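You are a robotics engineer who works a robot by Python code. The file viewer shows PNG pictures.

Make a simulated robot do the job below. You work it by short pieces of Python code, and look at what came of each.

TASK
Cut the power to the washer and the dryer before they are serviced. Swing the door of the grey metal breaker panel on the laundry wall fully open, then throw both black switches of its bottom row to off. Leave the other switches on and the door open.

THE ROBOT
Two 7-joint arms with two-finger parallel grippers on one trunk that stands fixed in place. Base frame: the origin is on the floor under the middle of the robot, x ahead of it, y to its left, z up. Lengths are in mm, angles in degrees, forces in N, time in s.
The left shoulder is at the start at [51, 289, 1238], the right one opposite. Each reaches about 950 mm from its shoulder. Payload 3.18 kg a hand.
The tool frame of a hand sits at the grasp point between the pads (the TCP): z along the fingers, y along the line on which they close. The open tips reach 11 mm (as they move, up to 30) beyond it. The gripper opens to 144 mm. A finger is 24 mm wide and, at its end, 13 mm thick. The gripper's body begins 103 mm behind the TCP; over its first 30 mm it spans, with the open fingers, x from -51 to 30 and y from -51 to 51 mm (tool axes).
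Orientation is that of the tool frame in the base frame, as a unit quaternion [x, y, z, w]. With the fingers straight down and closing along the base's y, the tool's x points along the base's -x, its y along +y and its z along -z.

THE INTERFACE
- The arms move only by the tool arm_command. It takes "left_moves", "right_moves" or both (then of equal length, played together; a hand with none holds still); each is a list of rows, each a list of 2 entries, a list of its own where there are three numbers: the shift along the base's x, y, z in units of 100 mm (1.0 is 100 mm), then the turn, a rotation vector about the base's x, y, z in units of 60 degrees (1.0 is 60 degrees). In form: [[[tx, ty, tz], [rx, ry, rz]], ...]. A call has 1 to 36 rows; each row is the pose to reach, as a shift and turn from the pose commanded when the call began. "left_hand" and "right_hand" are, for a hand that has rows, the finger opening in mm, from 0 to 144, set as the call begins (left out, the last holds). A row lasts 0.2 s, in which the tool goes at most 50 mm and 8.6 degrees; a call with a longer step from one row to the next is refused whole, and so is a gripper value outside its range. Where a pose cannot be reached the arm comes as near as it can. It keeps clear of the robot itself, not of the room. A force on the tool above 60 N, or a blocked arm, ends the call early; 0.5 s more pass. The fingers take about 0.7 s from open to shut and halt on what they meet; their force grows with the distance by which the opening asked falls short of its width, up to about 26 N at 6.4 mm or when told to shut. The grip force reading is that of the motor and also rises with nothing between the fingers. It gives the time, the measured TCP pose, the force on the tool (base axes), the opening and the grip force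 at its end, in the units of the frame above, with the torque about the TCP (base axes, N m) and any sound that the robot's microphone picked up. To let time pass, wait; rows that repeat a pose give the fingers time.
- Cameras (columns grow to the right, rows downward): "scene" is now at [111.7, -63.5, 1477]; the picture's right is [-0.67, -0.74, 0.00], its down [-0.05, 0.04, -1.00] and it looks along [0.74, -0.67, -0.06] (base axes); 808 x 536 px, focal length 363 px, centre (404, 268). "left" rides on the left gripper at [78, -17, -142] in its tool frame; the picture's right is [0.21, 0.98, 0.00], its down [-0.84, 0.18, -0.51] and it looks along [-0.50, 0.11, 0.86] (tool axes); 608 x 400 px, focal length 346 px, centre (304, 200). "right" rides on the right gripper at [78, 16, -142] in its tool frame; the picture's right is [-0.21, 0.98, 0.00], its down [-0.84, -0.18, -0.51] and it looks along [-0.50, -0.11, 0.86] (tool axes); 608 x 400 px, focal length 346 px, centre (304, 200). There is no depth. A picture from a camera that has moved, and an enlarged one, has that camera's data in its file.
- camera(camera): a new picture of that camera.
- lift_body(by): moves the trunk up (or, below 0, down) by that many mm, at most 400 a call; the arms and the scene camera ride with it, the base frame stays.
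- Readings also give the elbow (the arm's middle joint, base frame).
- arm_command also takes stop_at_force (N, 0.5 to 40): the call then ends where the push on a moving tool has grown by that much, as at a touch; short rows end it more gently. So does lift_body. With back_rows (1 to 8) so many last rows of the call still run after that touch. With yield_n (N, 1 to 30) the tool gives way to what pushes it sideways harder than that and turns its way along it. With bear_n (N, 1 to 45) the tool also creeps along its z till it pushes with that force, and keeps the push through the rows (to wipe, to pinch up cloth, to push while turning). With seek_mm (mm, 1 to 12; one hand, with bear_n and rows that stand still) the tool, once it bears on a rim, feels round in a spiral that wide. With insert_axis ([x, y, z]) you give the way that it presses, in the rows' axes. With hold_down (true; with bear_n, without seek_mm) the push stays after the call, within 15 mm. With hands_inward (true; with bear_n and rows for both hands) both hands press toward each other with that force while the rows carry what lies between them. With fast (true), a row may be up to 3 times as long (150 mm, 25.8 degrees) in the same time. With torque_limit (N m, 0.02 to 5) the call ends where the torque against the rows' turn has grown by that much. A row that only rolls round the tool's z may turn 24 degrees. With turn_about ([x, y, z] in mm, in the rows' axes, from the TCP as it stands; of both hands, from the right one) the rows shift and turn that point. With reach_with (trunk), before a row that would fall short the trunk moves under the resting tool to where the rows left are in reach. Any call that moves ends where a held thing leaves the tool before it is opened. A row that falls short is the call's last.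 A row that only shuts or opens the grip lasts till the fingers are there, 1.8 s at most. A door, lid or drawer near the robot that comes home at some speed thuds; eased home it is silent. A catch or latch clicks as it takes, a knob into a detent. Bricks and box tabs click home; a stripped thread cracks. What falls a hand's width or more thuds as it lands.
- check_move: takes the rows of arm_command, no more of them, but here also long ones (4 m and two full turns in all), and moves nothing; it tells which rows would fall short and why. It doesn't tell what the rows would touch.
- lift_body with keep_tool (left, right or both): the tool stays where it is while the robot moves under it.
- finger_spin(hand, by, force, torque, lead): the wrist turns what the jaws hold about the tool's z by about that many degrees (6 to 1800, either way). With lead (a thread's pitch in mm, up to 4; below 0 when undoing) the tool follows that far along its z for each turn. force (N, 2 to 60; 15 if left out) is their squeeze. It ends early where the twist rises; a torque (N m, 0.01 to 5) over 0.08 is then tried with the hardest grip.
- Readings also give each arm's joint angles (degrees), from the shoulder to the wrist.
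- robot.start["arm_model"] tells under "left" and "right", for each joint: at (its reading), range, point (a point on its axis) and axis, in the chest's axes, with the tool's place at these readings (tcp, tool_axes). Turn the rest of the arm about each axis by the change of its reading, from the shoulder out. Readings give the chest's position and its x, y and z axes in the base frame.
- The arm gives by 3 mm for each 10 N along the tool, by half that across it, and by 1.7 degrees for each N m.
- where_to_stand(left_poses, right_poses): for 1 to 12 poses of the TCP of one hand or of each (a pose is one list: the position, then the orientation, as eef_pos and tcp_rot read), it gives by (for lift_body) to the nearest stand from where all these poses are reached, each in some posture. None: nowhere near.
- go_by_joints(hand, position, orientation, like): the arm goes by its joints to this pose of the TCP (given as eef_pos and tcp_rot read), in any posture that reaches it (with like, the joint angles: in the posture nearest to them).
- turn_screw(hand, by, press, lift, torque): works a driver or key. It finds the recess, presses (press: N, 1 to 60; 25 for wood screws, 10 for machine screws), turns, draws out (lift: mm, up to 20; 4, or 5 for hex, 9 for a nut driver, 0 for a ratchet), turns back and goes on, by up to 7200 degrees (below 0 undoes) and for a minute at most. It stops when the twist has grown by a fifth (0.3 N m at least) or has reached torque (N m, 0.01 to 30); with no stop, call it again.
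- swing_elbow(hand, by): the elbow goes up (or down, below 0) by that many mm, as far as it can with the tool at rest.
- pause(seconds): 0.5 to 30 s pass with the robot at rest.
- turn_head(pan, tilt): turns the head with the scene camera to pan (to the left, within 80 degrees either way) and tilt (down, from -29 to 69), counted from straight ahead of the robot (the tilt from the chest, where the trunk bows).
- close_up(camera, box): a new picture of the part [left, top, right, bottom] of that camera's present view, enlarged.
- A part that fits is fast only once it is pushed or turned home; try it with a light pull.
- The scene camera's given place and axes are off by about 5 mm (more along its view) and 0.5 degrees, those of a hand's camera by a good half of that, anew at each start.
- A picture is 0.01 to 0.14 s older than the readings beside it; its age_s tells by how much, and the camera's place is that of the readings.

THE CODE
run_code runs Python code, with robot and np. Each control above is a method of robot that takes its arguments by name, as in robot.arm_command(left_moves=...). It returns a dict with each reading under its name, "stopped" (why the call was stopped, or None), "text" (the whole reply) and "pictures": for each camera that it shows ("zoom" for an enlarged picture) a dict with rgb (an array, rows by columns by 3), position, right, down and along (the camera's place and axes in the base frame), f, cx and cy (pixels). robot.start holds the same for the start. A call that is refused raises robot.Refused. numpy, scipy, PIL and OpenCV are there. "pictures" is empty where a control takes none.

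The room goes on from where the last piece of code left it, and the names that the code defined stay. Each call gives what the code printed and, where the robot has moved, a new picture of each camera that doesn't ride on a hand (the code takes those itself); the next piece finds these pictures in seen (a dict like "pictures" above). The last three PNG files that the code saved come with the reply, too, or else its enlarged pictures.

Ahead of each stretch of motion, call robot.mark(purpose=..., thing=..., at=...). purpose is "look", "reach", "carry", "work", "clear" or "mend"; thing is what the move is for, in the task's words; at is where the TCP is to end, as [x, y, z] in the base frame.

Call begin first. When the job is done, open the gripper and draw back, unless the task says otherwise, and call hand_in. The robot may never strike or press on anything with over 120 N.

Request:
begin()

```text
The code runs in /workdir/runs/start0.
time: 0.0
left_eef_pos: [342.1, -19.8, 1465.2]
left_tcp_rot: [-0.002, 1.0, -0.001, 0.0]
left_ft_force: [-0.4, -0.3, 0.5]
left_moment: [-0.02, -0.02, 0.03]
left_opening: 144.0
left_grasp_force: 0.1
left_joint angles: [153.1, -0.5, -97.9, 59.7, -89.6, 148.3, -171.5]
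left_elbow: [222.3, 254.8, 1560.2]
right_eef_pos: [317.9, -432.7, 1464.9]
right_tcp_rot: [0.001, 1.0, 0.0, 0.0]
right_ft_force: [0.4, -0.2, -0.1]
right_moment: [0.06, 0.01, 0.02]
right_opening: 143.5
right_grasp_force: 0.1
right_joint angles: [8.5, 143.6, 23.1, 83.2, -103.3, 159.8, 125.5]
right_elbow: [38.1, -494.9, 1540.9]
trunk travel left (down, up): [-317.0, 52.0]
chest position: [32.0, 0.1, 1238.7]
chest axes: [[1.0, 0.0, -0.0035], [0.0, 1.0, 0.0], [0.0035, 0.0, 1.0]]
head pan, tilt: [-42.0, 3.7]
at 0 s; pictures: scene
```

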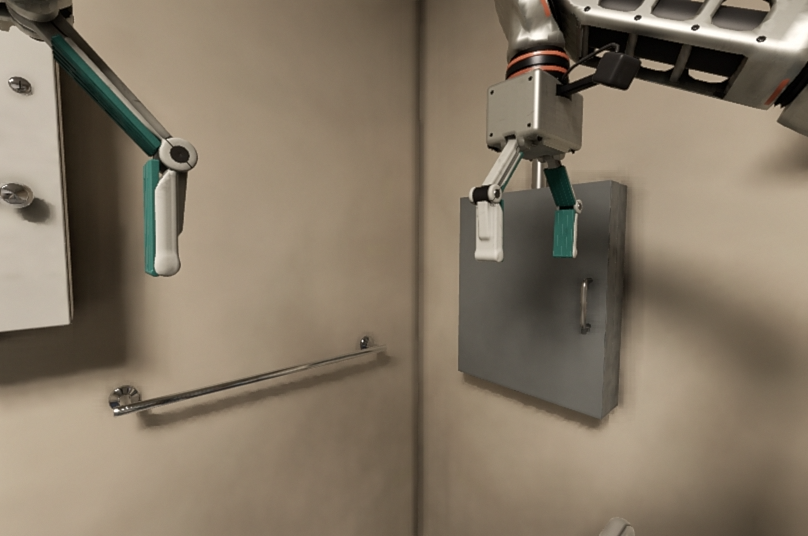

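```python
from PIL import Image
import json
print({k:v for k,v in robot.start.items() if k not in('pictures','text')})
def save(p,name):
    Image.fromarray(np.asarray(p['rgb']).astype(np.uint8)).save(name)
def meta(p): return {k:v for k,v in p.items() if k!='rgb'}
s0=robot.start['pictures']['scene']; print(meta(s0))
r=robot.camera(camera='left'); l0=r['pictures']['left']; save(l0,'l0.png'); print(meta(l0))
r=robot.camera(camera='right'); r0=r['pictures']['right']; save(r0,'r0.png'); print(meta(r0))
r=robot.close_up(camera='scene',box=[430,160,660,440]); z0=r['pictures']['zoom']; save(z0,'z0.png'); print(meta(z0))
```

```text
{'stopped': None, 'time': 0.0, 'left_eef_pos': [342.1, -19.8, 1465.2], 'left_tcp_rot': [-0.002, 1.0, -0.001, 0.0], 'left_ft_force': [-0.4, -0.3, 0.5], 'left_moment': [-0.02, -0.02, 0.03], 'left_opening': 144.0, 'left_grasp_force': 0.1, 'left_joint angles': [153.1, -0.5, -97.9, 59.7, -89.6, 148.3, -171.5], 'left_elbow': [222.3, 254.8, 1560.2], 'right_eef_pos': [317.9, -432.7, 1464.9], 'right_tcp_rot': [0.001, 1.0, 0.0, 0.0], 'right_ft_force': [0.4, -0.2, -0.1], 'right_moment': [0.06, 0.01, 0.02], 'right_opening': 143.5, 'right_grasp_force': 0.1, 'right_joint angles': [8.5, 143.6, 23.1, 83.2, -103.3, 159.8, 125.5], 'right_elbow': [38.1, -494.9, 1540.9], 'trunk travel left (down, up)': [-317.0, 52.0], 'chest position': [32.0, 0.1, 1238.7], 'chest axes': [[1.0, 0.0, -0.0035], [0.0, 1.0, 0.0], [0.0035, 0.0, 1.0]], 'head pan, tilt': [-42.0, 3.7], 'arm_model': {'left': {'at': [153.14, -0.47, -97.93, 59.69, -89.61, 148.3, -171.52], 'range': [[-66.0, 170.0], [-23.0, 147.0], [-147.0, 147.0], [2.0, 144.0], [-164.0, 164.0], [-164.0, 164.0], [-172.0, 172.0]], 'point': [[20.0, 215.6, 0.0], [20.0, 288.6, 0.0], [69.4, 287.7, 97.4], [188.2, 254.6, 322.5], [234.2, 177.7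, 389.7], [309.8, -18.6, 478.8], [310.0, -18.7, 423.8]], 'axis': [[0.0, -1.0, 0.0], [-0.8921, 0.0, 0.4519], [-0.4519, 0.0082, -0.892], [0.884, 0.138, -0.4466], [-0.3312, 0.8591, -0.3902], [0.1251, 0.8573, 0.4995], [-0.0036, 0.0014, 1.0]], 'slides': [False, False, False, False, False, False, False], 'tcp': [310.8, -19.0, 227.8], 'tool_axes': [[-1.0, -0.0009, -0.0036], [-0.0009, 1.0, -0.0014], [0.0036, -0.0014, -1.0]]}, 'right': {'at': [8.52, 143.61, 23.08, 83.2, -103.27, 159.77, 125.51], 'range': [[-66.0, 170.0], [-23.0, 147.0], [-147.0, 147.0], [2.0, 144.0], [-164.0, 164.0], [-164.0, 164.0], [-172.0, 172.0]], 'point': [[20.0, -215.6, 0.0], [20.0, -288.6, 0.0], [7.0, -353.4, 86.9], [4.0, -494.7, 301.2], [88.9, -488.1, 373.9], [284.3, -432.6, 478.5], [284.6, -432.6, 423.5]], 'axis': [[0.0, -1.0, 0.0], [-0.989, 0.0, -0.1482], [-0.1193, -0.5933, 0.7961], [-0.4686, 0.7406, 0.4816], [0.855, 0.2431, 0.4581], [0.708, 0.5024, -0.4963], [0.0055, 0.0, -1.0]], 'slides': [False, False, False, False, False, False, False], 'tcp': [285.7, -432.6, 227.5], 'tool_axes': [[-1.0, 0.0009, -0.0055], [0.0009, 1.0, 0.0], [0.0055, 0.0, -1.0]]}}}
{'position': array([ 111.7,  -63.5, 1477. ]), 'right': array([-0.6696, -0.7427,  0.    ]), 'down': array([-0.048 ,  0.0433, -0.9979]), 'along': array([ 0.7412, -0.6682, -0.0646]), 'f': 362.8, 'cx': 404.0, 'cy': 268.0, 'age_s': 0.133}
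{'position': array([ 264.8,  -35.5, 1607.4]), 'right': array([-0.2084,  0.9781, -0.0015]), 'down': array([0.8426, 0.1803, 0.5075]), 'along': array([ 0.4966,  0.1045, -0.8616]), 'f': 345.9, 'cx': 304.0, 'cy': 200.0, 'age_s': 0.142}
{'position': array([ 239.4, -416.6, 1606.9]), 'right': array([0.209 , 0.9779, 0.0011]), 'down': array([ 0.8419, -0.1805,  0.5085]), 'along': array([ 0.4974, -0.1054, -0.8611]), 'f': 345.9, 'cx': 304.0, 'cy': 200.0, 'age_s': 0.128}
{'position': array([ 111.7,  -63.5, 1477. ]), 'right': array([-0.6696, -0.7427,  0.    ]), 'down': array([-0.048 ,  0.0433, -0.9979]), 'along': array([ 0.7412, -0.6682, -0.0646]), 'f': 694.5, 'cx': 134.1, 'cy': 206.7, 'age_s': 0.133}
at 0 s; pictures: l0.png, r0.png, z0.png
```

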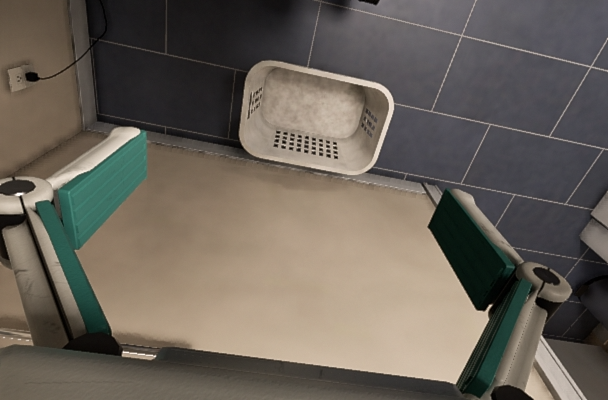

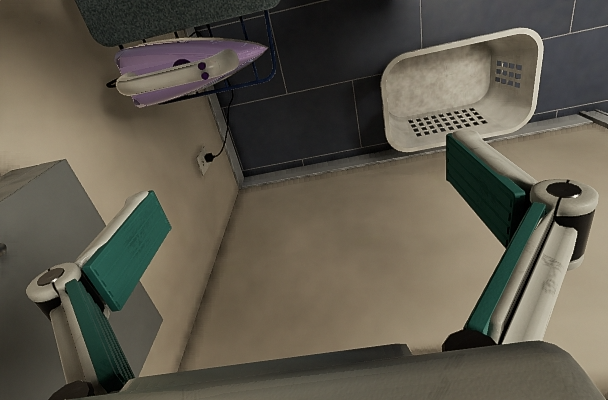

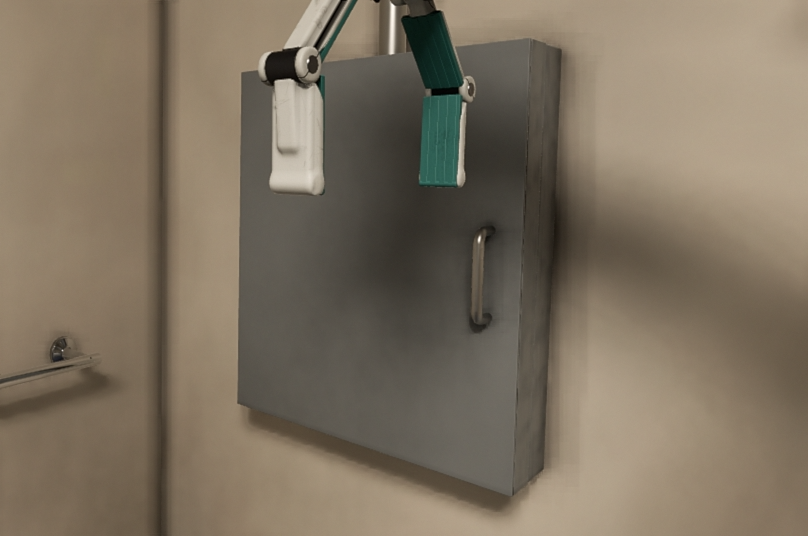

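```python
def ray(p,u,v):
    d=np.array(p['along'])+np.array(p['right'])*(u-p['cx'])/p['f']+np.array(p['down'])*(v-p['cy'])/p['f']
    return np.array(p['position'],float), d/np.linalg.norm(d)
def tri(*rs):
    A=np.zeros((3,3));b=np.zeros(3)
    for o,d in rs:
        M=np.eye(3)-np.outer(d,d);A+=M;b+=M@o
    x=np.linalg.solve(A,b)
    return x,[round(float(np.linalg.norm(np.cross(x-o,d))),1) for o,d in rs]
def proj(p,X):
    v=np.array(X,float)-p['position']
    z=v@p['along']
    return np.array([p['cx']+p['f']*(v@p['right'])/z,p['cy']+p['f']*(v@p['down'])/z])
def onplane(r,p0,n):
    o,d=r;n=np.array(n,float);return o+d*((np.array(p0)-o)@n)/(d@n)
np.set_printoptions(precision=1,suppress=True)
print(tri(ray(z0,512,496),ray(r0,66,159)))
print(tri(ray(z0,238,403),ray(r0,162,320)))
# floor lines
for (u,v) in [(240,187),(600,123),(222,110)]:
    print(onplane(ray(r0,u,v),[0,0,0],[0,0,1]))
for (u,v) in [(95,122),(425,183),(88,10)]:
    print(onplane(ray(l0,u,v),[0,0,0],[0,0,1]))
z1=robot.close_up(camera='right',box=[0,140,200,400])['pictures']['zoom']; save(z1,'z1.png')
z2=robot.close_up(camera='scene',box=[545,265,645,345])['pictures']['zoom']; save(z2,'z2.png')
z3=robot.close_up(camera='right',box=[0,215,90,275])['pictures']['zoom']; save(z3,'z3.png')
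```

```text
(array([ 364.5, -800.1, 1140.9]), [3.3, 3.3])
(array([ 715.7, -802. , 1143.3]), [0.1, 0.1])
[1018.9 -926.8    0. ]
[1046.4  857.2    0. ]
[ 609.4 -886.     0. ]
[ 977.8 -904.4    0. ]
[957.5 757.8   0. ]
[ 496.  -889.4    0. ]
at 0 s; pictures: z1.png, z2.png, z3.png
```

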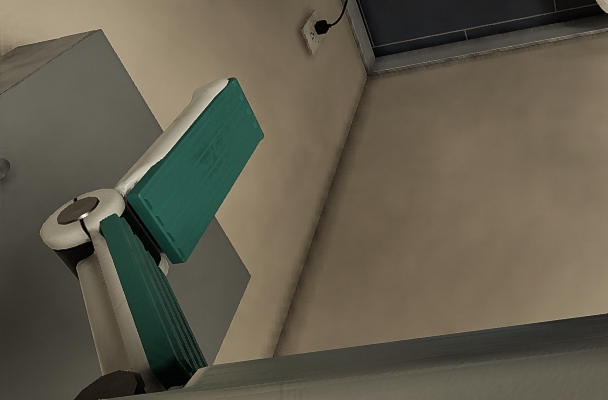

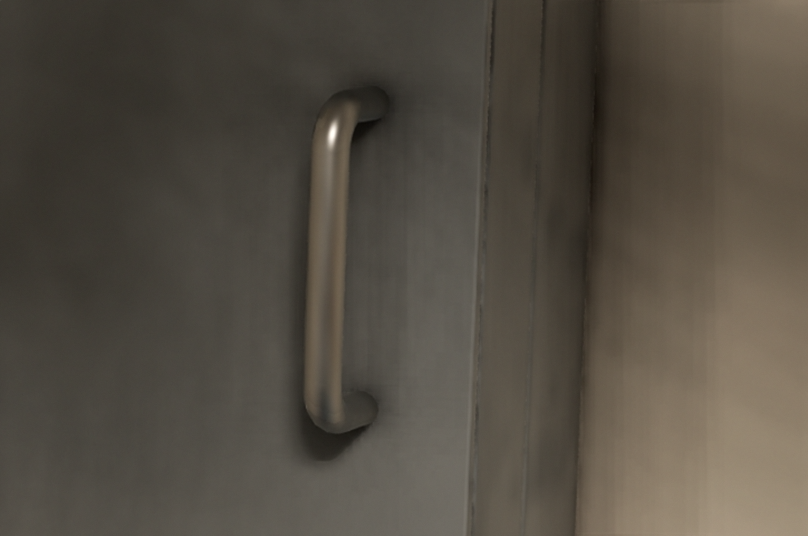

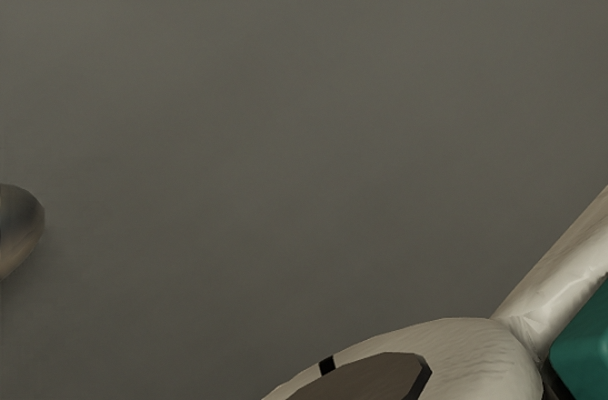

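```python
P0=[0,-801,0];N=[0,1,0]
for n,(p,u,v) in dict(tn=(z0,530,38),tf=(z0,241,72),bn=(z0,512,496),bf=(z0,238,403),htop=(z2,373,103),hbot=(z2,361,409),hb2=(z3,20,213),edge=(z2,481,268)).items():
    print(n,onplane(ray(p,u,v),P0,N))
for n,(p,u,v) in dict(seam=(z2,535,268),wall=(z2,589,268),wallb=(z0,543,471)).items():
    print(n,onplane(ray(p,u,v),[366,0,0],[1,0,0]))
print(tri(ray(z2,361,409),ray(z3,20,213)))
for x in (395,400,405,410):
    print(x,onplane(ray(z2,328,268),[x,0,0],[1,0,0]),onplane(ray(z2,333,120),[x,0,0],[1,0,0]),onplane(ray(z2,323,410),[x,0,0],[1,0,0]))
# towel bar
for u,v in [(125,400),(366,344),(418,300),(72,322)]:
    print(onplane(ray(s0,u,v),[1000,0,0],[1,0,0]))
print(robot.check_move.__doc__)
```

```text
tn [ 360.1 -801.  1596. ]
tf [ 715.4 -801.  1597.2]
bn [ 361.3 -801.  1141. ]
bf [ 715.  -801.  1143.7]
htop [ 390.  -801.  1407.6]
hbot [ 390.5 -801.  1317.8]
hb2 [ 407.9 -801.  1296.1]
edge [ 359.7 -801.  1363.2]
seam [ 366.  -864.3 1355.3]
wall [ 366.  -912.6 1349.9]
wallb [ 366.  -906.  1133.2]
(array([ 384.9, -766.1, 1325.5]), [7.1, 7.1])
395 [ 395.  -785.6 1360.5] [ 395.  -785.8 1403.4] [ 395.  -785.3 1319.2]
400 [ 400.  -798.3 1358.5] [ 400.  -798.5 1402.1] [ 400.  -798.  1316.4]
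405 [ 405.  -811.1 1356.4] [ 405.  -811.3 1400.8] [ 405.  -810.8 1313.6]
410 [ 410.  -823.8 1354.4] [ 410.  -824.  1399.5] [ 410.  -823.5 1310.8]
[1000.  -121.8 1170.3]
[1000.  -708.  1173.6]
[1000.  -929.2 1286.4]
[1000.   -51.7 1336.4]
None
at 0 s; pictures: none, as the robot has not moved
```

```python
from scipy.spatial.transform import Rotation as R, Slerp
print('iron',tri(ray(s0,620,520),ray(r0,118,85)))
def ori(head,pitch=0,roll=0):
    h=np.radians(head);p=np.radians(pitch)
    z=np.array([np.cos(h)*np.cos(p),np.sin(h)*np.cos(p),-np.sin(p)])
    x=np.array([0,0,1.])-z*z[2];x/=np.linalg.norm(x)
    y=np.cross(z,x)
    return R.from_matrix(np.c_[x,y,z])*R.from_euler('z',roll,degrees=True)
cur_p=np.array(robot.start['right_eef_pos']);cur_R=R.from_quat(robot.start['right_tcp_rot'])
def rows_from(poses,p0=None,R0=None):
    p0=cur_p if p0 is None else p0; R0=cur_R if R0 is None else R0
    return [[[float(a) for a in (np.array(p)-p0)/100],[float(a) for a in (r*R0.inv()).as_rotvec(degrees=True)/60]] for p,r in poses]
H=np.array([715,-845,0.]);B=np.array([388,-770,1363.])
def swing(X,th,H=H): 
    return H+R.from_euler('z',-th,degrees=True).apply(np.array(X)-H)
for roll in (0,180):
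  for head in (-60,-75,-90):
    o=ori(head,0,roll);z=o.as_matrix()[:,2]
    poses=[(B-z*130,o),(B-z*15,o)]
    for th in (20,40,60):
        oo=ori(head-th*0.6,0,roll);poses.append((swing(B,th)-oo.as_matrix()[:,2]*15,oo))
    print(roll,head,np.degrees((o*cur_R.inv()).magnitude()))
    print(robot.check_move(right_moves=rows_from(poses))['text'])
```

```text
iron (array([ 305.7, -755.3,  993. ]), [3.9, 3.9])
0 -60 138.66540801498576
right hand would fall short: row 1, 2, 3, 4, 5 (row 1: joint 2, 6 at its end (1 is at the shoulder); short by 222.0 mm and 125.0 degrees; another posture of the arm reaches the last pose; with reach_with the robot looks for a place from which the rows are in reach)
0 -75 129.07780869720176
right hand would fall short: row 1, 2, 3, 4, 5 (row 1: joint 2, 6 at its end (1 is at the shoulder); short by 220.0 mm and 120.0 degrees; another posture of the arm reaches the last pose; with reach_with the robot looks for a place from which the rows are in reach)
0 -90 120.0661814838414
right hand would fall short: row 1, 2, 3, 4, 5 (row 1: joint 2, 6 at its end (1 is at the shoulder); short by 223.0 mm and 112.0 degrees; no clear posture reaches the last pose from here; it does with the tool turned by [0.0, 0.0, 30.0] degrees about the base axes; with reach_with the robot looks for a place from which the rows are in reach)
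180 -60 104.42630082389302
right hand would fall short: row 1, 2, 3, 4, 5 (row 1: joint 5, 7 at its end (1 is at the shoulder); short by 84.0 mm and 36.0 degrees; another posture of the arm reaches the last pose; with reach_with the robot looks for a place from which the rows are in reach)
180 -75 111.69248029692497
right hand would fall short: row 1, 2, 3, 4, 5 (row 1: joint 5, 7 at its end (1 is at the shoulder); short by 100.0 mm and 47.0 degrees; another posture of the arm reaches the last pose; with reach_with the robot looks for a place from which the rows are in reach)
180 -90 119.93386262245063
right hand would fall short: row 1, 2, 3, 4, 5 (row 1: joint 5, 6, 7 at its end (1 is at the shoulder); short by 113.0 mm and 56.0 degrees; no clear posture reaches the last pose from here; it does with the tool turned by [0.0, 0.0, 30.0] degrees about the base axes; with reach_with the robot looks for a place from which the rows are in reach)
at 0 s; pictures: scene
```

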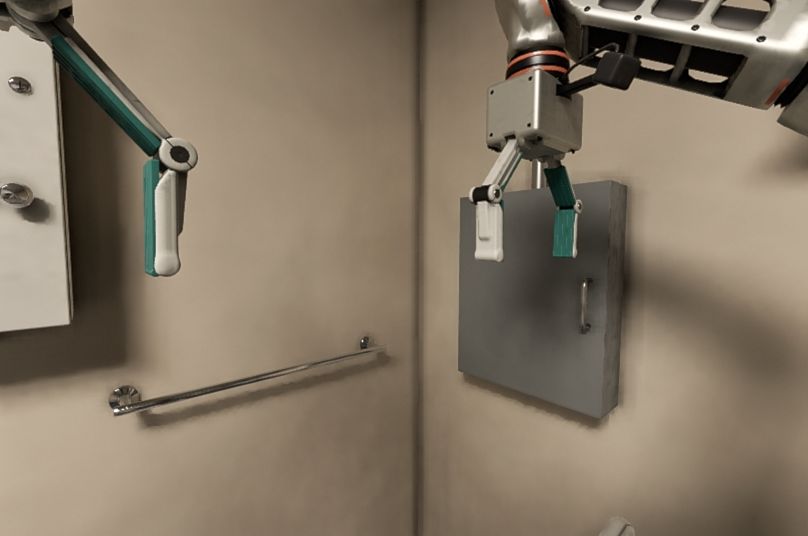

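```python
from scipy.optimize import least_squares
am=robot.start['arm_model']['right']
q_at=np.array(am['at']);rng=np.array(am['range']);pts=np.array(am['point']);axs=np.array(am['axis']);axs/=np.linalg.norm(axs,axis=1)[:,None]
chest_p=np.array(robot.start['chest position']);chest_R=np.array(robot.start['chest axes']).T
def rot(a,t):
    K=np.array([[0,-a[2],a[1]],[a[2],0,-a[0]],[-a[1],a[0],0]]);return np.eye(3)+np.sin(t)*K+(1-np.cos(t))*K@K
def fk(q,dz=0):
    Rm=np.eye(3);t=np.zeros(3);J=[]
    for i in range(7):
        J.append(Rm@pts[i]+t)
        Ri=rot(axs[i],np.radians(q[i]-q_at[i]));ti=pts[i]-Ri@pts[i]
        t=Rm@ti+t;Rm=Rm@Ri
    p=Rm@np.array(am['tcp'])+t;T=Rm@np.array(am['tool_axes']).T
    c=chest_p+[0,0,dz]
    return chest_R@p+c,chest_R@T,np.array(J)@chest_R.T+c
print(fk(q_at)[0],fk(q_at)[2][3])
def ik(p,o,q0,w=0.02,dz=0):
    M=o.as_matrix()
    def f(q):
        a,T,_=fk(q,dz)
        return np.r_[a-p,R.from_matrix(T@M.T).as_rotvec(degrees=True)*4,w*(q-q0)]
    s=least_squares(f,np.clip(q0,rng[:,0]+.1,rng[:,1]-.1),bounds=(rng[:,0],rng[:,1]),max_nfev=60)
    return s.x,np.linalg.norm(s.fun[:6])
rs=np.random.default_rng(0)
for roll in (0,180):
  for head in (-60,-75):
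    o=ori(head,0,roll);z=o.as_matrix()[:,2]
    sols=[]
    for k in range(25):
        q,e=ik(B-z*130,o,rs.uniform(rng[:,0],rng[:,1]))
        if e<1: sols.append(q)
    print(roll,head)
    for q in sorted(sols,key=lambda q:(q[5]>0,fk(q)[2][3][2])): print(q,fk(q)[2][3],round(np.minimum(q-rng[:,0],rng[:,1]-q).min()))
```

```text
[ 318.5 -432.5 1465.2] [  37.1 -494.6 1539.9]
0 -60
0 -75
[ 61.4 -12.3  32.5 141.5 -33.8 -79.6 172. ] [ 379.5 -227.4 1088.7] 0
[ 69.8 -23.   41.2 141.5 -38.  -65.1 158. ] [ 381.8 -165.2 1141.1] 0
[  12.7  147.   -12.5  141.5   90.5 -118.5  -14.2] [  16.4 -492.4 1539.6] 0
[ 52.7   4.1  23.4 141.5  94.4 100.8 -50.3] [ 356.9 -326.6 1041.1] 2
[ 61.8 -13.   32.9 141.5 101.1  78.8 -53.5] [ 379.9 -223.4 1091.4] 2
[ 69.8 -23.   41.1 141.5 106.5  65.1 -57.3] [ 381.7 -165.2 1141. ] 0
[ 17.5 125.3  -5.7 141.5 159.4 148.7  48.1] [  19.8 -587.3 1446.4] 2
[ 17.1 127.8  -6.5 141.5 164.  144.8  53.3] [  17.9 -578.3 1458.4] 0
[ 17.1 127.8  -6.5 141.5 164.  144.8  53.3] [  17.9 -578.3 1458.4] 0
180 -60
180 -75
[  42.6   34.5   11.9  141.5   11.9 -141.2   58.2] [ 274.4 -499.9 1040.4] 2
[ 57.9  -6.4  28.8 141.5 -30.6 -87.3  -0.8] [ 373.7 -262.7 1067.4] 2
[ 59.5  -9.3  30.6 141.5 -32.3 -83.5  -4.3] [ 376.9 -245.2 1077.3] 3
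[ 68.3 -21.4  39.6 141.5 -37.6 -67.3 -19.7] [ 382.2 -174.4 1131.8] 2
[ 69.8 -23.   41.2 141.5 -38.  -65.  -21.9] [ 381.7 -165.2 1141. ] 0
[ 69.8 -23.   41.2 141.5 -38.  -65.1 -22. ] [ 381.7 -165.2 1141. ] 0
[ 39.7  46.9   8.  141.5  70.7 164.  120.4] [ 232.1 -557.3 1069.1] 0
[ 39.7  47.    8.  141.5  70.7 164.  120.4] [ 232.  -557.4 1069.1] 0
[ 39.7  47.    8.  141.5  70.7 164.  120.4] [ 232.  -557.4 1069.1] 0
[  18.6  117.5   -3.2  141.5  140.6  164.  -152.8] [  28.9 -612.  1406.7] 0
[  18.6  117.8   -3.3  141.5  141.5  163.3 -151.8] [  28.5 -611.3 1408.1] 1
at 0 s; pictures: none, as the robot has not moved
```

```python
qC=np.array([52,8,22,130,-20,-100,15.])
def show(name,p,o,q0):
    q,e=ik(np.array(p,float),o,q0);J=fk(q)[2]
    print(name,q,'err',round(e,1),'elbow',J[3],'wrist',J[5]);return q
for pre,head in (([400,-600,1375],-85),([395,-640,1363],-85),([420,-560,1390],-85)):
    q1=show('pre',pre,ori(head,5,180),qC)
    a=fk(q_at)[0];b=fk(q1)[0]
    for s in np.linspace(0,1,11):
        p,T,J=fk(q_at+(q1-q_at)*s);t=np.clip((p-a)@(b-a)/((b-a)@(b-a)),0,1)
        print('  ',round(s,1),p,round(np.linalg.norm(p-a-t*(b-a))),(T[:,2]*100).round(),'el',J[3],'wr',J[5])
q=show('grasp',B+[0,15,0],ori(-85,0,180),qC)
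for th in (20,40,60): q=show(f'th{th}',swing(B,th)+[0,15,0],ori(-85-th*.2,0,180),q)
q=show('push0',[500,-560,1363],ori(-50,0,180),q)
q=show('push90',[680,-540,1363],ori(-25,0,180),q)
q=show('push120',[830,-570,1363],ori(-25,0,180),q)
q=show('sw',[600,-830,1280],ori(-90,0,180),q)
q=show('sw',[480,-830,1280],ori(-90,0,180),q)
```

```text
pre [  56.4    2.4    9.9  127.2  -42.9 -108.    29.9] err 0.0 elbow [ 371.2 -308.9 1062.1] wrist [ 378.2 -350.9 1396.9]
   0.0 [ 318.5 -432.5 1465.2] 0 [   0.    0. -100.] el [  37.1 -494.6 1539.9] wr [ 318.  -432.5 1716.2]
   0.1 [ 369.  -512.2 1429.8] 14 [ 27.   2. -96.] el [  25.8 -562.1 1479.3] wr [ 300.  -518.2 1671.1]
   0.2 [ 441.6 -542.  1412.1] 65 [ 59.  15. -79.] el [  29.  -612.7 1405.4] wr [ 294.1 -579.9 1611.6]
   0.3 [ 508.5 -533.6 1432. ] 135 [ 83.  33. -46.] el [  48.1 -643.5 1324.7] wr [ 300.8 -615.6 1546.6]
   0.4 [ 542.8 -513.7 1489.4] 192 [90. 44.  2.] el [  82.5 -652.5 1244.6] wr [ 318.1 -625.4 1484.6]
   0.5 [ 533.  -511.1 1560.8] 224 [76. 40. 51.] el [ 129.7 -639.1 1171.8] wr [ 341.9 -611.3 1432.6]
   0.6 [ 489.3 -539.7 1611.3] 232 [49. 15. 86.] el [ 185.3 -604.3 1112.2] wr [ 366.9 -577.2 1395.3]
   0.7 [ 437.2 -590.2 1612.8] 221 [ 20. -25.  95.] el [ 243.6 -550.  1070.2] wr [ 387.4 -528.2 1374.7]
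   0.8 [ 402.4 -634.9 1559.7] 181 [  2. -66.  75.] el [ 298.2 -479.7 1048.1] wr [ 398.3 -470.3 1370.2]
   0.9 [ 394.  -643.2 1470.3] 104 [ -1. -93.  36.] el [ 342.6 -397.6 1046.1] wr [ 395.8 -409.4 1379.1]
   1.0 [ 400. -600. 1375.] 0 [  9. -99.  -9.] el [ 371.2 -308.9 1062.1] wr [ 378.2 -350.9 1396.9]
pre [  54.6    5.4   15.6  127.3  -38.6 -104.4   28.5] err 0.0 elbow [ 363.7 -331.1 1052.9] wrist [ 373.2 -390.9 1384.9]
   0.0 [ 318.5 -432.5 1465.2] 0 [   0.    0. -100.] el [  37.1 -494.6 1539.9] wr [ 318.  -432.5 1716.2]
   0.1 [ 367.8 -506.8 1432.3] 22 [ 27.   3. -96.] el [  26.1 -560.6 1481. ] wr [ 299.2 -514.  1673.6]
   0.2 [ 437.8 -533.1 1418.4] 78 [ 58.  16. -80.] el [  28.6 -610.7 1409.2] wr [ 291.1 -573.9 1618. ]
   0.3 [ 500.5 -524.1 1442.5] 145 [ 82.  34. -46.] el [  46.1 -642.  1330.6] wr [ 294.4 -610.3 1557. ]
   0.4 [ 529.9 -507.3 1502.9] 197 [89. 46.  2.] el [  78.2 -652.6 1251.9] wr [ 307.5 -623.5 1497.8]
   0.5 [ 515.7 -511.  1575.2] 224 [75. 42. 51.] el [ 122.7 -642.  1179.5] wr [ 327.1 -615.3 1446.7]
   0.6 [ 469.3 -548.2 1624.1] 235 [48. 16. 86.] el [ 175.7 -610.7 1118.9] wr [ 348.8 -588.8 1407.7]
   0.7 [ 417.  -608.3 1621.7] 228 [ 19. -24.  95.] el [ 232.1 -560.6 1074.4] wr [ 368.1 -548.4 1382.9]
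   0.8 [ 384.4 -662.2 1562.8] 189 [  2. -65.  76.] el [ 286.1 -494.6 1048.5] wr [ 380.6 -498.7 1372.4]
   0.9 [ 381.  -678.2 1466.1] 110 [ -1. -93.  37.] el [ 331.8 -416.6 1041.8] wr [ 382.9 -444.7 1374.1]
   1.0 [ 395. -640. 1363.] 0 [  9. -99.  -9.] el [ 363.7 -331.1 1052.9] wr [ 373.2 -390.9 1384.9]
pre [  58.8   -0.9    4.4  123.4  -47.5 -110.9   33.6] err 0.0 elbow [ 379.1 -285.4 1075.9] wrist [ 398.2 -310.9 1411.9]
   0.0 [ 318.5 -432.5 1465.2] 0 [   0.    0. -100.] el [  37.1 -494.6 1539.9] wr [ 318.  -432.5 1716.2]
   0.1 [ 370.2 -518.8 1429.1] 16 [ 28.   2. -96.] el [  25.3 -563.6 1477.5] wr [ 299.7 -524.1 1669.9]
   0.2 [ 445.2 -554.7 1409. ] 32 [ 60.  14. -79.] el [  29.1 -614.8 1401.3] wr [ 295.3 -590.  1607.1]
   0.3 [ 516.4 -550.8 1425.4] 103 [ 84.  30. -45.] el [  50.  -645.  1318.5] wr [ 305.6 -627.3 1538.1]
   0.4 [ 557.  -532.3 1478.9] 166 [91. 41.  3.] el [  87.2 -652.1 1237. ] wr [ 328.3 -635.5 1472.5]
   0.5 [ 554.4 -526.7 1547.2] 209 [78. 36. 51.] el [ 137.7 -635.8 1164.3] wr [ 358.5 -616.8 1418.7]
   0.6 [ 517.2 -547.6 1596.6] 225 [51. 11. 85.] el [ 196.3 -597.  1106.5] wr [ 389.6 -575.4 1382.2]
   0.7 [ 469.7 -586.6 1600.3] 214 [ 22. -28.  94.] el [ 256.8 -538.3 1068. ] wr [ 414.6 -517.1 1365.5]
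   0.8 [ 435.7 -617.5 1553.3] 173 [  3. -67.  74.] el [ 311.9 -463.4 1050.7] wr [ 427.  -448.9 1367.6]
   0.9 [ 423.4 -612.8 1473.5] 99 [  0. -94.  35.] el [ 354.7 -377.2 1054.3] wr [ 422.3 -377.9 1384.9]
   1.0 [ 420. -560. 1390.] 0 [  9. -99.  -9.] el [ 379.1 -285.4 1075.9] wr [ 398.2 -310.9 1411.9]
grasp [ 50.7  16.9  28.4 120.7 -28.2 -90.6  26.3] err 0.0 elbow [ 335.  -408.4 1041.2] wrist [ 366.1 -505.  1363. ]
th20 [ 51.8   7.2  13.5 118.7 -46.1 -98.   37.7] err 0.0 elbow [ 353.2 -341.5 1038.8] wrist [ 429.  -396.7 1363. ]
th40 [  56.7   -0.9    4.5  101.8  -59.9 -104.7   54.9] err 0.0 elbow [ 372.6 -284.9 1063.5] wrist [ 525.8 -311.7 1363. ]
th60 [  68.5   -6.8    5.4   70.3  -66.8 -112.2   78.6] err 0.0 elbow [ 399.6 -248.2 1133.8] wrist [ 647.  -260.2 1363. ]
push0 [  49.6    6.4   12.7  135.8   -0.7 -110.9   28.4] err 0.0 elbow [ 346.  -336.2 1027.1] wrist [ 338.7 -367.7 1363. ]
push90 [ 52.9  11.4  15.4 112.   19.3 -89.1  22.5] err 0.0 elbow [ 352.7 -368.8 1047.3] wrist [ 452.5 -433.9 1363. ]
push120 [ 65.1  16.    7.5  75.8   7.  -60.9  22. ] err 0.0 elbow [ 380.9 -392.7 1118.6] wrist [ 602.5 -463.9 1363. ]
sw [ 58.6  28.2   8.   65.9 -41.4 -85.8  74.8] err 0.0 elbow [ 339.7 -464.5 1098.3] wrist [ 600. -579. 1280.]
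sw [ 42.   29.7  20.   95.1 -31.  -89.8  59.9] err 0.0 elbow [ 281.4 -478.  1026.6] wrist [ 480. -579. 1280.]
at 0 s; pictures: none, as the robot has not moved
```

```python
z4=robot.close_up(camera='right',box=[70,0,300,150])['pictures']['zoom']; save(z4,'z4.png')
z5=robot.close_up(camera='scene',box=[560,456,680,536])['pictures']['zoom']; save(z5,'z5.png')
for zz in (850,900,1000):
    print(zz,[onplane(ray(r0,u,v),[0,0,zz],[0,0,1]) for u,v in [(118,85),(238,60),(268,48),(276,75),(100,46),(280,5)]])
```

```text
850 [array([ 316.6, -836.1,  850. ]), array([ 322.2, -571.9,  850. ]), array([ 313.2, -505.8,  850. ]), array([ 367.1, -503. ,  850. ]), array([ 238.9, -835.2,  850. ]), array([ 244.9, -463.7,  850. ])]
900 [array([ 311.5, -808.4,  900. ]), array([ 316.8, -561.6,  900. ]), array([ 308.3, -499.9,  900. ]), array([ 358.6, -497.3,  900. ]), array([ 239. , -807.5,  900. ]), array([ 244.5, -460.6,  900. ])]
1000 [array([ 301.3, -752.9, 1000. ]), array([ 305.8, -541.1, 1000. ]), array([ 298.5, -488.1, 1000. ]), array([ 341.8, -485.9, 1000. ]), array([ 239. , -752.2, 1000. ]), array([ 243.8, -454.4, 1000. ])]
at 0 s; pictures: z4.png, z5.png
```

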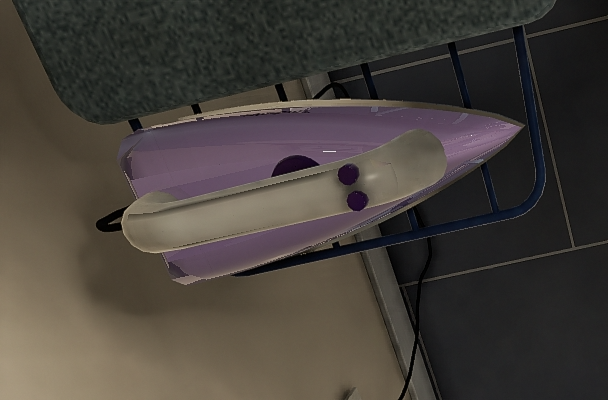

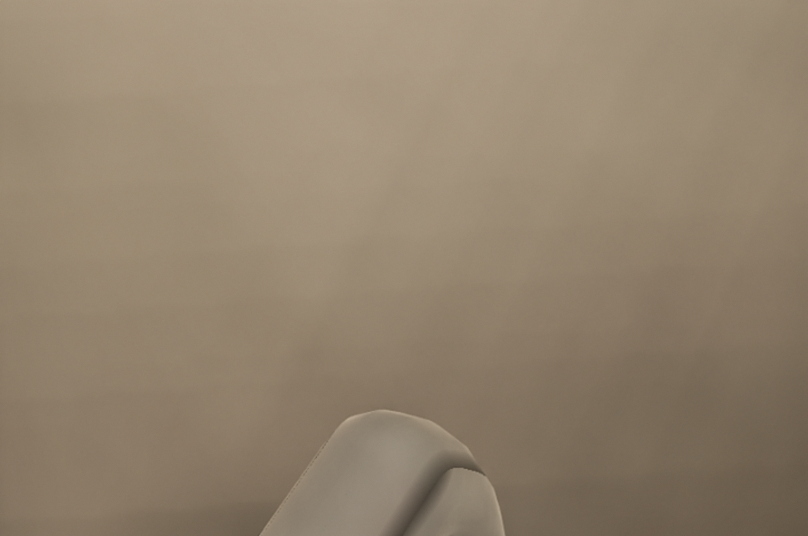

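```python
iron=[np.array([305,y,975.]) for y in np.linspace(-750,-560,8)]
def iron_d(J):
    P=[J[1]+(J[3]-J[1])*s for s in np.linspace(0,1,6)]+[J[4],J[5]]
    return min(np.linalg.norm(p-i) for p in P for i in iron)-18
def evalpath(q1,verbose=False):
    a=fk(q_at)[0];b=fk(q1)[0];dev=0;ymin=0;di=1e9
    for s in np.linspace(0,1,21):
        p,T,J=fk(q_at+(q1-q_at)*s);t=np.clip((p-a)@(b-a)/((b-a)@(b-a)),0,1)
        dev=max(dev,np.linalg.norm(p-a-t*(b-a)));ymin=min(ymin,p[1]);di=min(di,iron_d(J))
        if verbose: print('  ',round(s,2),p,(T[:,2]*100).round(),'el',J[3],'wr',J[5])
    return round(dev),round(ymin),round(di)
for pre,head,pitch in (([400,-620,1410],-80,20),([400,-620,1440],-80,20),([400,-600,1450],-75,20),([400,-620,1440],-80,25),([390,-640,1420],-80,20),([390,-640,1420],-75,20)):
  for q0 in ([60,10,10,127,-30,-110,30],[70,-5,15,127,-45,-100,10],[60,25,5,127,-15,-130,50]):
    q1,e=ik(np.array(pre,float),ori(head,pitch,180),np.array(q0,float))
    print(pre,head,pitch,q1,round(e,1),fk(q1)[2][3],evalpath(q1))
q=np.array([70,-5,15,127,-45,-100,10.])
def show(name,p,o,q0):
    q,e=ik(np.array(p,float),o,q0);J=fk(q)[2]
    print(name,q,'err',round(e,1),'elbow',J[3],'wrist',J[5],'iron',round(iron_d(J)));return q
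q=show('grasp',B+[0,15,0],ori(-80,20,180),q)
for th in (20,40,60): q=show(f'th{th}',swing(B,th)+[0,15,0],ori(-80-th*.3,20,180),q)
q=show('push0',[500,-560,1363],ori(-50,20,180),q)
q=show('push90',[680,-540,1363],ori(-25,20,180),q)
q=show('push120',[830,-570,1363],ori(-25,20,180),q)
q=show('sw',[600,-830,1280],ori(-90,20,180),q)
q=show('sw',[480,-830,1280],ori(-90,20,180),q)
```

```text
[400, -620, 1410] -80 20 [  74.8    2.4   15.2  118.4  -33.  -124.    27. ] 0.0 [ 410.2 -312.  1171. ] (280, -729, 127)
[400, -620, 1410] -80 20 [  78.3   -7.8   22.7  118.4  -48.3 -107.2   15.8] 0.0 [ 412.4 -251.  1192. ] (277, -726, 123)
[400, -620, 1410] -80 20 [  72.6   12.5    8.4  118.4  -13.5 -142.8   43.2] 0.0 [ 399.2 -371.8 1161.2] (288, -738, 135)
[400, -620, 1440] -80 20 [  79.5    2.9   14.3  114.5  -33.6 -124.7   26.8] 0.0 [ 414.4 -314.8 1201.1] (271, -740, 141)
[400, -620, 1440] -80 20 [  82.7   -7.    22.   114.5  -49.1 -108.3   16. ] 0.0 [ 415.4 -255.8 1220.4] (268, -736, 137)
[400, -620, 1440] -80 20 [  77.6   12.8    7.3  114.5  -13.9 -143.3   42.7] 0.0 [ 404.3 -372.9 1191.8] (277, -749, 149)
[400, -600, 1450] -75 20 [  81.9    0.2   13.9  116.6  -31.5 -126.9   23.3] 0.0 [ 416.5 -297.2 1216.1] (268, -729, 142)
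[400, -600, 1450] -75 20 [  85.    -9.7   21.4  116.6  -47.1 -110.4   12. ] 0.0 [ 413.9 -238.6 1235.2] (267, -726, 138)
[400, -600, 1450] -75 20 [  80.1    9.7    7.2  116.6  -11.9 -145.4   39.5] 0.0 [ 410.  -353.9 1206.5] (274, -738, 151)
[400, -620, 1440] -80 25 [  83.4    1.5   16.4  111.   -34.7 -127.7   27.8] 0.0 [ 416.6 -306.8 1225.5] (287, -762, 148)
[400, -620, 1440] -80 25 [  86.8   -7.7   24.   111.   -50.4 -111.8   17.6] 0.0 [ 415.5 -252.5 1245.6] (284, -760, 146)
[400, -620, 1440] -80 25 [  81.3   10.5    9.5  111.   -15.  -145.8   43.1] 0.0 [ 409.4 -360.  1214.1] (291, -773, 156)
[390, -640, 1420] -80 20 [  76.8    4.9   16.8  117.6  -31.  -123.7   25. ] 0.0 [ 410.9 -328.6 1183.7] (285, -744, 135)
[390, -640, 1420] -80 20 [  80.6   -5.3   24.3  117.6  -46.4 -106.9   13.4] 0.0 [ 415.3 -267.9 1206. ] (282, -741, 132)
[390, -640, 1420] -80 20 [  74.3   15.    10.1  117.6  -11.5 -142.3   41.4] 0.0 [ 397.2 -388.  1172.4] (292, -753, 143)
[390, -640, 1420] -75 20 [  77.9    4.2   18.6  120.1  -26.6 -124.8   20.7] 0.0 [ 412.3 -325.2 1190.6] (291, -746, 139)
[390, -640, 1420] -75 20 [  82.1   -5.9   25.9  120.1  -41.9 -108.     8.2] 0.0 [ 415.8 -264.4 1215.1] (291, -744, 135)
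[390, -640, 1420] -75 20 [  75.1   14.2   12.2  120.1   -7.3 -143.    37.7] 0.0 [ 399.2 -384.1 1177. ] (297, -753, 145)
grasp [ 75.2   5.6  37.  114.6 -34.  -98.3   9.4] err 0.0 elbow [ 406.7 -342.6 1169.8] wrist [ 347.  -522.7 1448.8] iron 291
th20 [  70.8   -5.5   25.1  113.   -50.7 -102.5   27. ] err 0.0 elbow [ 404.4 -266.5 1144.8] wrist [ 416.9 -412.4 1448.8] iron 328
th40 [  71.9  -13.3   19.7   96.   -63.4 -108.3   51.2] err 0.0 elbow [ 399.7 -214.7 1154.5] wrist [ 520.9 -326.6 1448.8] iron 366
th60 [  83.2  -15.1   25.7   61.7  -68.7 -118.1   82.8] err 0.0 elbow [ 407.7 -206.8 1223.5] wrist [ 649.3 -275.7 1448.8] iron 393
push0 [  70.8   -9.5   22.7  126.   -12.  -123.2   15.5] err 0.0 elbow [ 402.1 -240.3 1146.1] wrist [ 348.4 -379.3 1448.8] iron 346
push90 [  74.5   -6.2   30.9  102.2    7.7 -111.     9.9] err 0.0 elbow [ 409.3 -264.9 1166.3] wrist [ 466.2 -440.3 1448.8] iron 339
push120 [ 81.8   5.7  23.8  63.3   0.5 -82.1  14.7] err 0.0 elbow [ 413.2 -337.5 1214.3] wrist [ 616.2 -470.3 1448.8] iron 321
sw [ 72.8  21.8  20.   59.  -38.6 -93.   65.2] err 0.0 elbow [ 379.6 -433.5 1167.1] wrist [ 600.  -594.1 1365.8] iron 224
sw [ 60.4  21.   28.4  89.6 -29.6 -99.2  47.7] err 0.0 elbow [ 356.  -433.  1096.6] wrist [ 480.  -594.1 1365.8] iron 165
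at 0 s; pictures: none, as the robot has not moved
```

```python
from scipy.optimize import minimize
qg,_=ik(np.array([380,-680,1392.]),ori(-80,15,180),np.array([75,0,30,120,-40,-100,10.]))
print(qg,fk(qg)[2][3])
pg=fk(qg)[0]
def stats(q1):
    a=fk(q_at)[0];b=fk(q1)[0];dev=0;ymin=0;di=1e9;zmin=1e9;L=0;pp=a
    for s in np.linspace(0,1,13):
        p,T,J=fk(q_at+(q1-q_at)*s);t=np.clip((p-a)@(b-a)/((b-a)@(b-a)),0,1)
        dev=max(dev,np.linalg.norm(p-a-t*(b-a)));ymin=min(ymin,p[1]-abs(T[1,1])*85);di=min(di,iron_d(J));zmin=min(zmin,p[2]);L+=np.linalg.norm(p-pp);pp=p
    return dev,ymin,di,min(a[2],b[2])-zmin,L+np.linalg.norm(pg-b)
def cost(q1):
    dev,ymin,di,sink,L=stats(q1)
    return np.sum((q1-qg)**2)/30+L/10+max(0,dev-180)**2/10+max(0,-715-ymin)**2/10+max(0,135-di)**2/10+max(0,sink-35)**2/10
s=minimize(cost,qg,method='L-BFGS-B',bounds=list(zip(rng[:,0]+12,rng[:,1]-12)),options=dict(maxiter=40,eps=1e-2))
q1=s.x;p,T,J=fk(q1);print(q1,stats(q1));print(p,(T*100).round(),J[3],J[5]);evalpath(q1,True)
```

```text
[  73.6   -1.3   28.4  122.8  -39.8 -100.     9.1] [ 409.  -295.1 1161.2]
[ 76.9  -0.9  15.8 118.4 -40.2 -92.9   9.1] (np.float64(180.4691326525587), np.float64(-689.3035001986282), np.float64(134.18081082932346), np.float64(24.11964868765517), np.float64(901.2824580402823))
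[ 418.2 -620.6 1515.6] [[   2.   97.   25.]
 [  -4.   25.  -97.]
 [-100.    1.    4.]] [ 413.2 -291.2 1184.1] [ 354.4 -378.1 1504.8]
   0.0 [ 318.5 -432.5 1465.2] [   0.    0. -100.] el [  37.1 -494.6 1539.9] wr [ 318.  -432.5 1716.2]
   0.05 [ 334.3 -476.3 1454.2] [ 15.   1. -99.] el [  25.  -530.9 1510.6] wr [ 297.8 -479.9 1702.6]
   0.1 [ 358.2 -508.8 1444.8] [ 31.   5. -95.] el [  17.5 -563.2 1476.9] wr [ 281.2 -522.2 1683.4]
   0.15 [ 387.8 -530.  1440.7] [ 47.  12. -87.] el [  15.  -591.2 1439.7] wr [ 268.8 -558.9 1659.8]
   0.2 [ 419.5 -540.8 1444.9] [ 63.  19. -75.] el [  18.1 -614.4 1400.3] wr [ 260.9 -589.7 1633.2]
   0.25 [ 449.4 -543.2 1459.1] [ 76.  28. -58.] el [  26.8 -632.3 1359.6] wr [ 257.8 -614.1 1605. ]
   0.3 [ 473.6 -540.3 1483.6] [ 85.  37. -37.] el [  41.1 -644.7 1319.1] wr [ 259.2 -632.2 1576.3]
   0.35 [ 489.  -535.5 1516.7] [ 89.  43. -13.] el [  60.7 -651.4 1279.8] wr [ 264.8 -643.9 1548.4]
   0.4 [ 493.7 -532.2 1555.7] [87. 47. 13.] el [  85.2 -652.3 1242.8] wr [ 274.1 -649.2 1522.4]
   0.45 [ 487.2 -533.5 1596.4] [80. 46. 39.] el [ 113.8 -647.4 1209.3] wr [ 286.3 -648.4 1499.3]
   0.5 [ 470.9 -541.3 1634.3] [68. 40. 62.] el [ 145.8 -636.7 1180. ] wr [ 300.6 -641.8 1479.8]
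   0.55 [ 447.5 -556.2 1665.2] [52. 29. 80.] el [ 180.1 -620.4 1155.8] wr [ 315.9 -629.9 1464.5]
   0.6 [ 420.8 -577.6 1685.6] [36. 14. 92.] el [ 215.8 -598.9 1137.1] wr [ 331.4 -613.  1453.8]
   0.65 [ 395.2 -603.4 1693.5] [20. -5. 98.] el [ 251.6 -572.3 1124.3] wr [ 345.9 -591.8 1447.6]
   0.7 [ 374.6 -630.2 1688.5] [  6. -25.  97.] el [ 286.3 -541.2 1117.5] wr [ 358.6 -567.  1446.1]
   0.75 [ 362.  -654.3 1671.7] [ -3. -46.  89.] el [ 318.9 -506.1 1116.6] wr [ 368.4 -539.1 1448.8]
   0.8 [ 359.2 -671.6 1645.6] [ -6. -65.  76.] el [ 348.1 -467.5 1121.4] wr [ 374.7 -508.8 1455.2]
   0.85 [ 365.8 -678.7 1613.6] [ -4. -80.  59.] el [ 373.  -426.  1131.3] wr [ 376.9 -476.9 1464.9]
   0.9 [ 380.2 -673.1 1579.3] [  2. -91.  41.] el [ 392.6 -382.3 1145.6] wr [ 374.3 -444.  1476.9]
   0.95 [ 399.  -653.6 1545.8] [ 13. -97.  22.] el [ 406.2 -337.2 1163.6] wr [ 366.9 -410.9 1490.5]
   1.0 [ 418.2 -620.6 1515.6] [ 25. -97.   4.] el [ 413.2 -291.2 1184.1] wr [ 354.4 -378.1 1504.8]
at 0 s; pictures: none, as the robot has not moved
```

```python
robot.mark(purpose='look',thing='grey metal breaker panel',at=[318,-433,1465])
r=robot.turn_head(pan=-60,tilt=13)
print(r['text'])
```

```text
time: 1.2
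left_eef_pos: [342.1, -19.9, 1465.2]
left_tcp_rot: [-0.002, 1.0, -0.001, 0.0]
left_ft_force: [0.0, -0.4, 0.1]
left_moment: [0.0, 0.0, 0.01]
left_opening: 144.0
left_grasp_force: 0.1
left_joint angles: [153.1, -0.5, -97.9, 59.7, -89.6, 148.3, -171.5]
left_elbow: [222.3, 254.8, 1560.2]
right_eef_pos: [317.9, -432.8, 1464.8]
right_tcp_rot: [0.0, 1.0, 0.0, 0.0]
right_ft_force: [-0.1, 0.3, -0.4]
right_moment: [0.02, 0.03, 0.03]
right_opening: 143.5
right_grasp_force: 0.0
right_joint angles: [8.5, 143.6, 23.1, 83.2, -103.3, 159.8, 125.5]
right_elbow: [38.1, -494.9, 1540.9]
trunk travel left (down, up): [-317.0, 52.0]
chest position: [32.1, 0.1, 1238.7]
chest axes: [[1.0, 0.0, -0.0036], [0.0, 1.0, 0.0], [0.0036, 0.0, 1.0]]
head pan, tilt: [-59.9, 12.9]
at 1 s; pictures: scene
```

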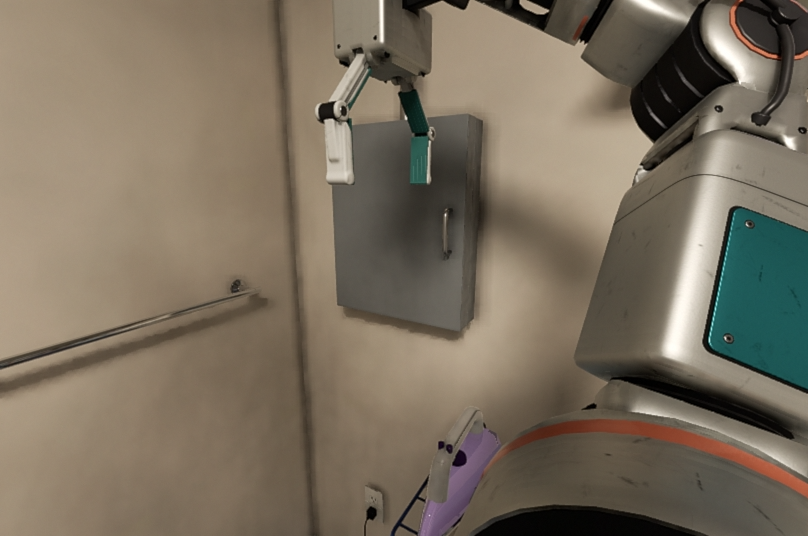

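```python
s1=seen['scene']
b1=tri(ray(s1,441,446),ray(z4,357,200));b2=tri(ray(s1,449,448),ray(z4,348,173));print(b1,b2)
assert b1[0][2]<1005
p,T,J=fk(q1)
robot.mark(purpose='reach',thing='handle of the breaker panel door',at=[float(a) for a in p])
try:
    r=robot.go_by_joints(hand='right',position=[float(a) for a in p],orientation=[float(a) for a in R.from_matrix(T).as_quat()],like=[float(a) for a in q1])
    print(r['text'])
    r1=robot.camera(camera='right')['pictures']['right'];save(r1,'r1.png')
except robot.Refused as e: print('refused',e)
```

```text
(array([ 315.5, -601.5, 1006.4]), [1.7, 1.7]) (array([ 299.1, -600. , 1009.9]), [1.3, 1.3])
Traceback (most recent call last):
  File "code11", line 4, in <module>
    assert b1[0][2]<1005
           ^^^^^^^^^^^^^
AssertionError
at 1 s; pictures: none, as the robot has not moved
```

```python
iron=[np.array([306,y,np.interp(y,[-750,-600,-555],[980,990,980])]) for y in np.linspace(-750,-555,10)]
def links(q,dz=0):
    J=fk(q,dz)[2];u=(J[2]-J[1]);u/=np.linalg.norm(u);f=J[5]-J[4];f/=np.linalg.norm(f)
    return [(J[1]+u*s,80) for s in (120,180,240,280)]+[(J[1]+u*320,60),(J[3],70)]+[(J[4]+f*s,60) for s in (-50,0,80,160,228)]
def clear_iron(q,dz=0): return min(np.linalg.norm(p-i)-18-rad for p,rad in links(q,dz) for i in iron)
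print([round(clear_iron(q_at+(q1-q_at)*s)) for s in np.linspace(0,1,21)])
def cost(q):
    dev,ymin,di,sink,L=stats(q)
    ci=min(clear_iron(q_at+(q-q_at)*s) for s in (0.6,0.65,0.7,0.75,0.8))
    return np.sum((q-qg)**2)/30+L/10+max(0,dev-180)**2/10+max(0,-715-ymin)**2/10+max(0,60-ci)**2/5+max(0,sink-35)**2/10
s=minimize(cost,q1,method='L-BFGS-B',bounds=list(zip(rng[:,0]+12,rng[:,1]-12)),options=dict(maxiter=30,eps=1e-2))
q2=s.x;p,T,J=fk(q2);print(q2,stats(q2));print(p,(T*100).round(),J[3],J[5]);evalpath(q2,True)
print([round(clear_iron(q_at+(q2-q_at)*s)) for s in np.linspace(0,1,21)])
```

```text
[387, 377, 366, 354, 340, 327, 305, 273, 239, 205, 162, 121, 85, 60, 51, 58, 84, 122, 162, 198, 236]
[ 77.7   3.4  15.5 117.1 -39.2 -93.7   9.1] (np.float64(180.4313640276779), np.float64(-697.1492610619608), np.float64(131.628023082568), np.float64(19.692963638873607), np.float64(905.5129466590672))
[ 402.2 -639.7 1526.4] [[   0.   98.   20.]
 [  -6.   20.  -98.]
 [-100.   -1.    5.]] [ 412.8 -318.1 1189.9] [ 350.9 -394.4 1512.7]
   0.0 [ 318.5 -432.5 1465.2] [   0.    0. -100.] el [  37.1 -494.6 1539.9] wr [ 318.  -432.5 1716.2]
   0.05 [ 334.1 -475.8 1455.3] [ 15.   1. -99.] el [  24.6 -529.9 1511.5] wr [ 297.2 -478.7 1703.6]
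   0.1 [ 357.8 -508.3 1447.3] [ 31.   5. -95.] el [  16.6 -561.5 1478.8] wr [ 280.  -520.2 1685.6]
   0.15 [ 386.9 -529.7 1444.7] [ 48.  11. -87.] el [  13.5 -589.  1442.8] wr [ 266.8 -556.4 1663.4]
   0.2 [ 417.9 -541.  1450.3] [ 64.  18. -75.] el [  15.8 -611.9 1404.6] wr [ 258.  -586.9 1638.2]
   0.25 [ 447.  -544.1 1465.9] [ 77.  27. -58.] el [  23.6 -630.  1365.3] wr [ 253.9 -611.6 1611.3]
   0.3 [ 470.4 -542.1 1491.5] [ 86.  35. -37.] el [  36.9 -642.9 1325.9] wr [ 254.2 -630.2 1583.8]
   0.35 [ 484.9 -538.3 1525.6] [ 90.  42. -12.] el [  55.5 -650.5 1287.7] wr [ 258.8 -642.6 1556.9]
   0.4 [ 488.5 -535.9 1565.2] [88. 45. 13.] el [  78.8 -652.6 1251.7] wr [ 267.  -649.1 1531.8]
   0.45 [ 481.1 -538.1 1606.3] [81. 44. 39.] el [ 106.4 -649.2 1219. ] wr [ 278.2 -649.7 1509.4]
   0.5 [ 463.7 -546.6 1644.5] [69. 39. 61.] el [ 137.4 -640.4 1190.2] wr [ 291.7 -644.6 1490.3]
   0.55 [ 439.2 -562.1 1675.5] [53. 29. 80.] el [ 171.  -626.2 1166.2] wr [ 306.4 -634.4 1475.2]
   0.6 [ 411.4 -584.1 1696.1] [36. 14. 92.] el [ 206.  -607.  1147.6] wr [ 321.5 -619.3 1464.4]
   0.65 [ 384.5 -610.4 1704.1] [19. -4. 98.] el [ 241.5 -582.9 1134.6] wr [ 335.9 -599.9 1458.1]
   0.7 [ 362.6 -637.9 1699.2] [  6. -24.  97.] el [ 276.4 -554.5 1127.3] wr [ 348.7 -576.8 1456.2]
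   0.75 [ 348.7 -663.  1682.6] [ -4. -45.  89.] el [ 309.4 -521.9 1125.9] wr [ 359.  -550.6 1458.4]
   0.8 [ 344.7 -681.7 1656.7] [ -9. -64.  77.] el [ 339.5 -485.9 1129.9] wr [ 366.1 -521.8 1464.4]
   0.85 [ 350.3 -690.6 1624.8] [ -8. -79.  60.] el [ 365.8 -446.9 1139.1] wr [ 369.2 -491.1 1473.6]
   0.9 [ 364.  -687.1 1590.4] [ -2. -91.  42.] el [ 387.2 -405.5 1152.6] wr [ 367.9 -459.3 1485.2]
   0.95 [ 382.6 -670.1 1556.8] [  8. -97.  23.] el [ 403.1 -362.3 1169.8] wr [ 361.9 -426.8 1498.5]
   1.0 [ 402.2 -639.7 1526.4] [ 20. -98.   5.] el [ 412.8 -318.1 1189.9] wr [ 350.9 -394.4 1512.7]
[387, 377, 367, 355, 342, 329, 309, 280, 247, 213, 176, 135, 99, 71, 59, 62, 80, 113, 152, 186, 222]
at 1 s; pictures: none, as the robot has not moved
```

```python
qw=(q1+q2)/2
p,T,J=fk(qw)
robot.mark(purpose='reach',thing='handle of the breaker panel door',at=[float(a) for a in p])
try:
    r=robot.go_by_joints(hand='right',position=[float(a) for a in p],orientation=[float(a) for a in R.from_matrix(T).as_quat()],like=[float(a) for a in qw])
    print(r['text'])
    r1=robot.camera(camera='right')['pictures']['right'];save(r1,'r1.png')
except robot.Refused as e: print('refused',e)
```

```text
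time: 7.1
left_eef_pos: [342.0, -19.9, 1465.2]
left_tcp_rot: [-0.002, 1.0, -0.001, 0.0]
left_ft_force: [-0.4, 0.1, -0.5]
left_moment: [-0.01, 0.01, -0.02]
left_opening: 144.0
left_grasp_force: 0.1
left_joint angles: [153.2, -0.5, -98.0, 59.7, -89.6, 148.3, -171.6]
left_elbow: [222.3, 254.8, 1560.2]
right_eef_pos: [410.0, -631.8, 1520.8]
right_tcp_rot: [0.43, 0.543, -0.447, 0.566]
right_ft_force: [0.2, -0.1, 0.0]
right_moment: [-0.01, 0.01, 0.01]
right_opening: 143.5
right_grasp_force: 0.0
right_joint angles: [9.8, 146.6, 6.4, 117.5, -163.8, 119.4, -120.4]
right_elbow: [28.2, -484.8, 1546.3]
trunk travel left (down, up): [-317.0, 52.0]
chest position: [32.0, 0.1, 1238.6]
chest axes: [[1.0, 0.0, -0.0035], [0.0, 1.0, 0.0], [0.0035, 0.0, 1.0]]
head pan, tilt: [-59.9, 12.9]
at 7 s; pictures: scene, r1.png
```

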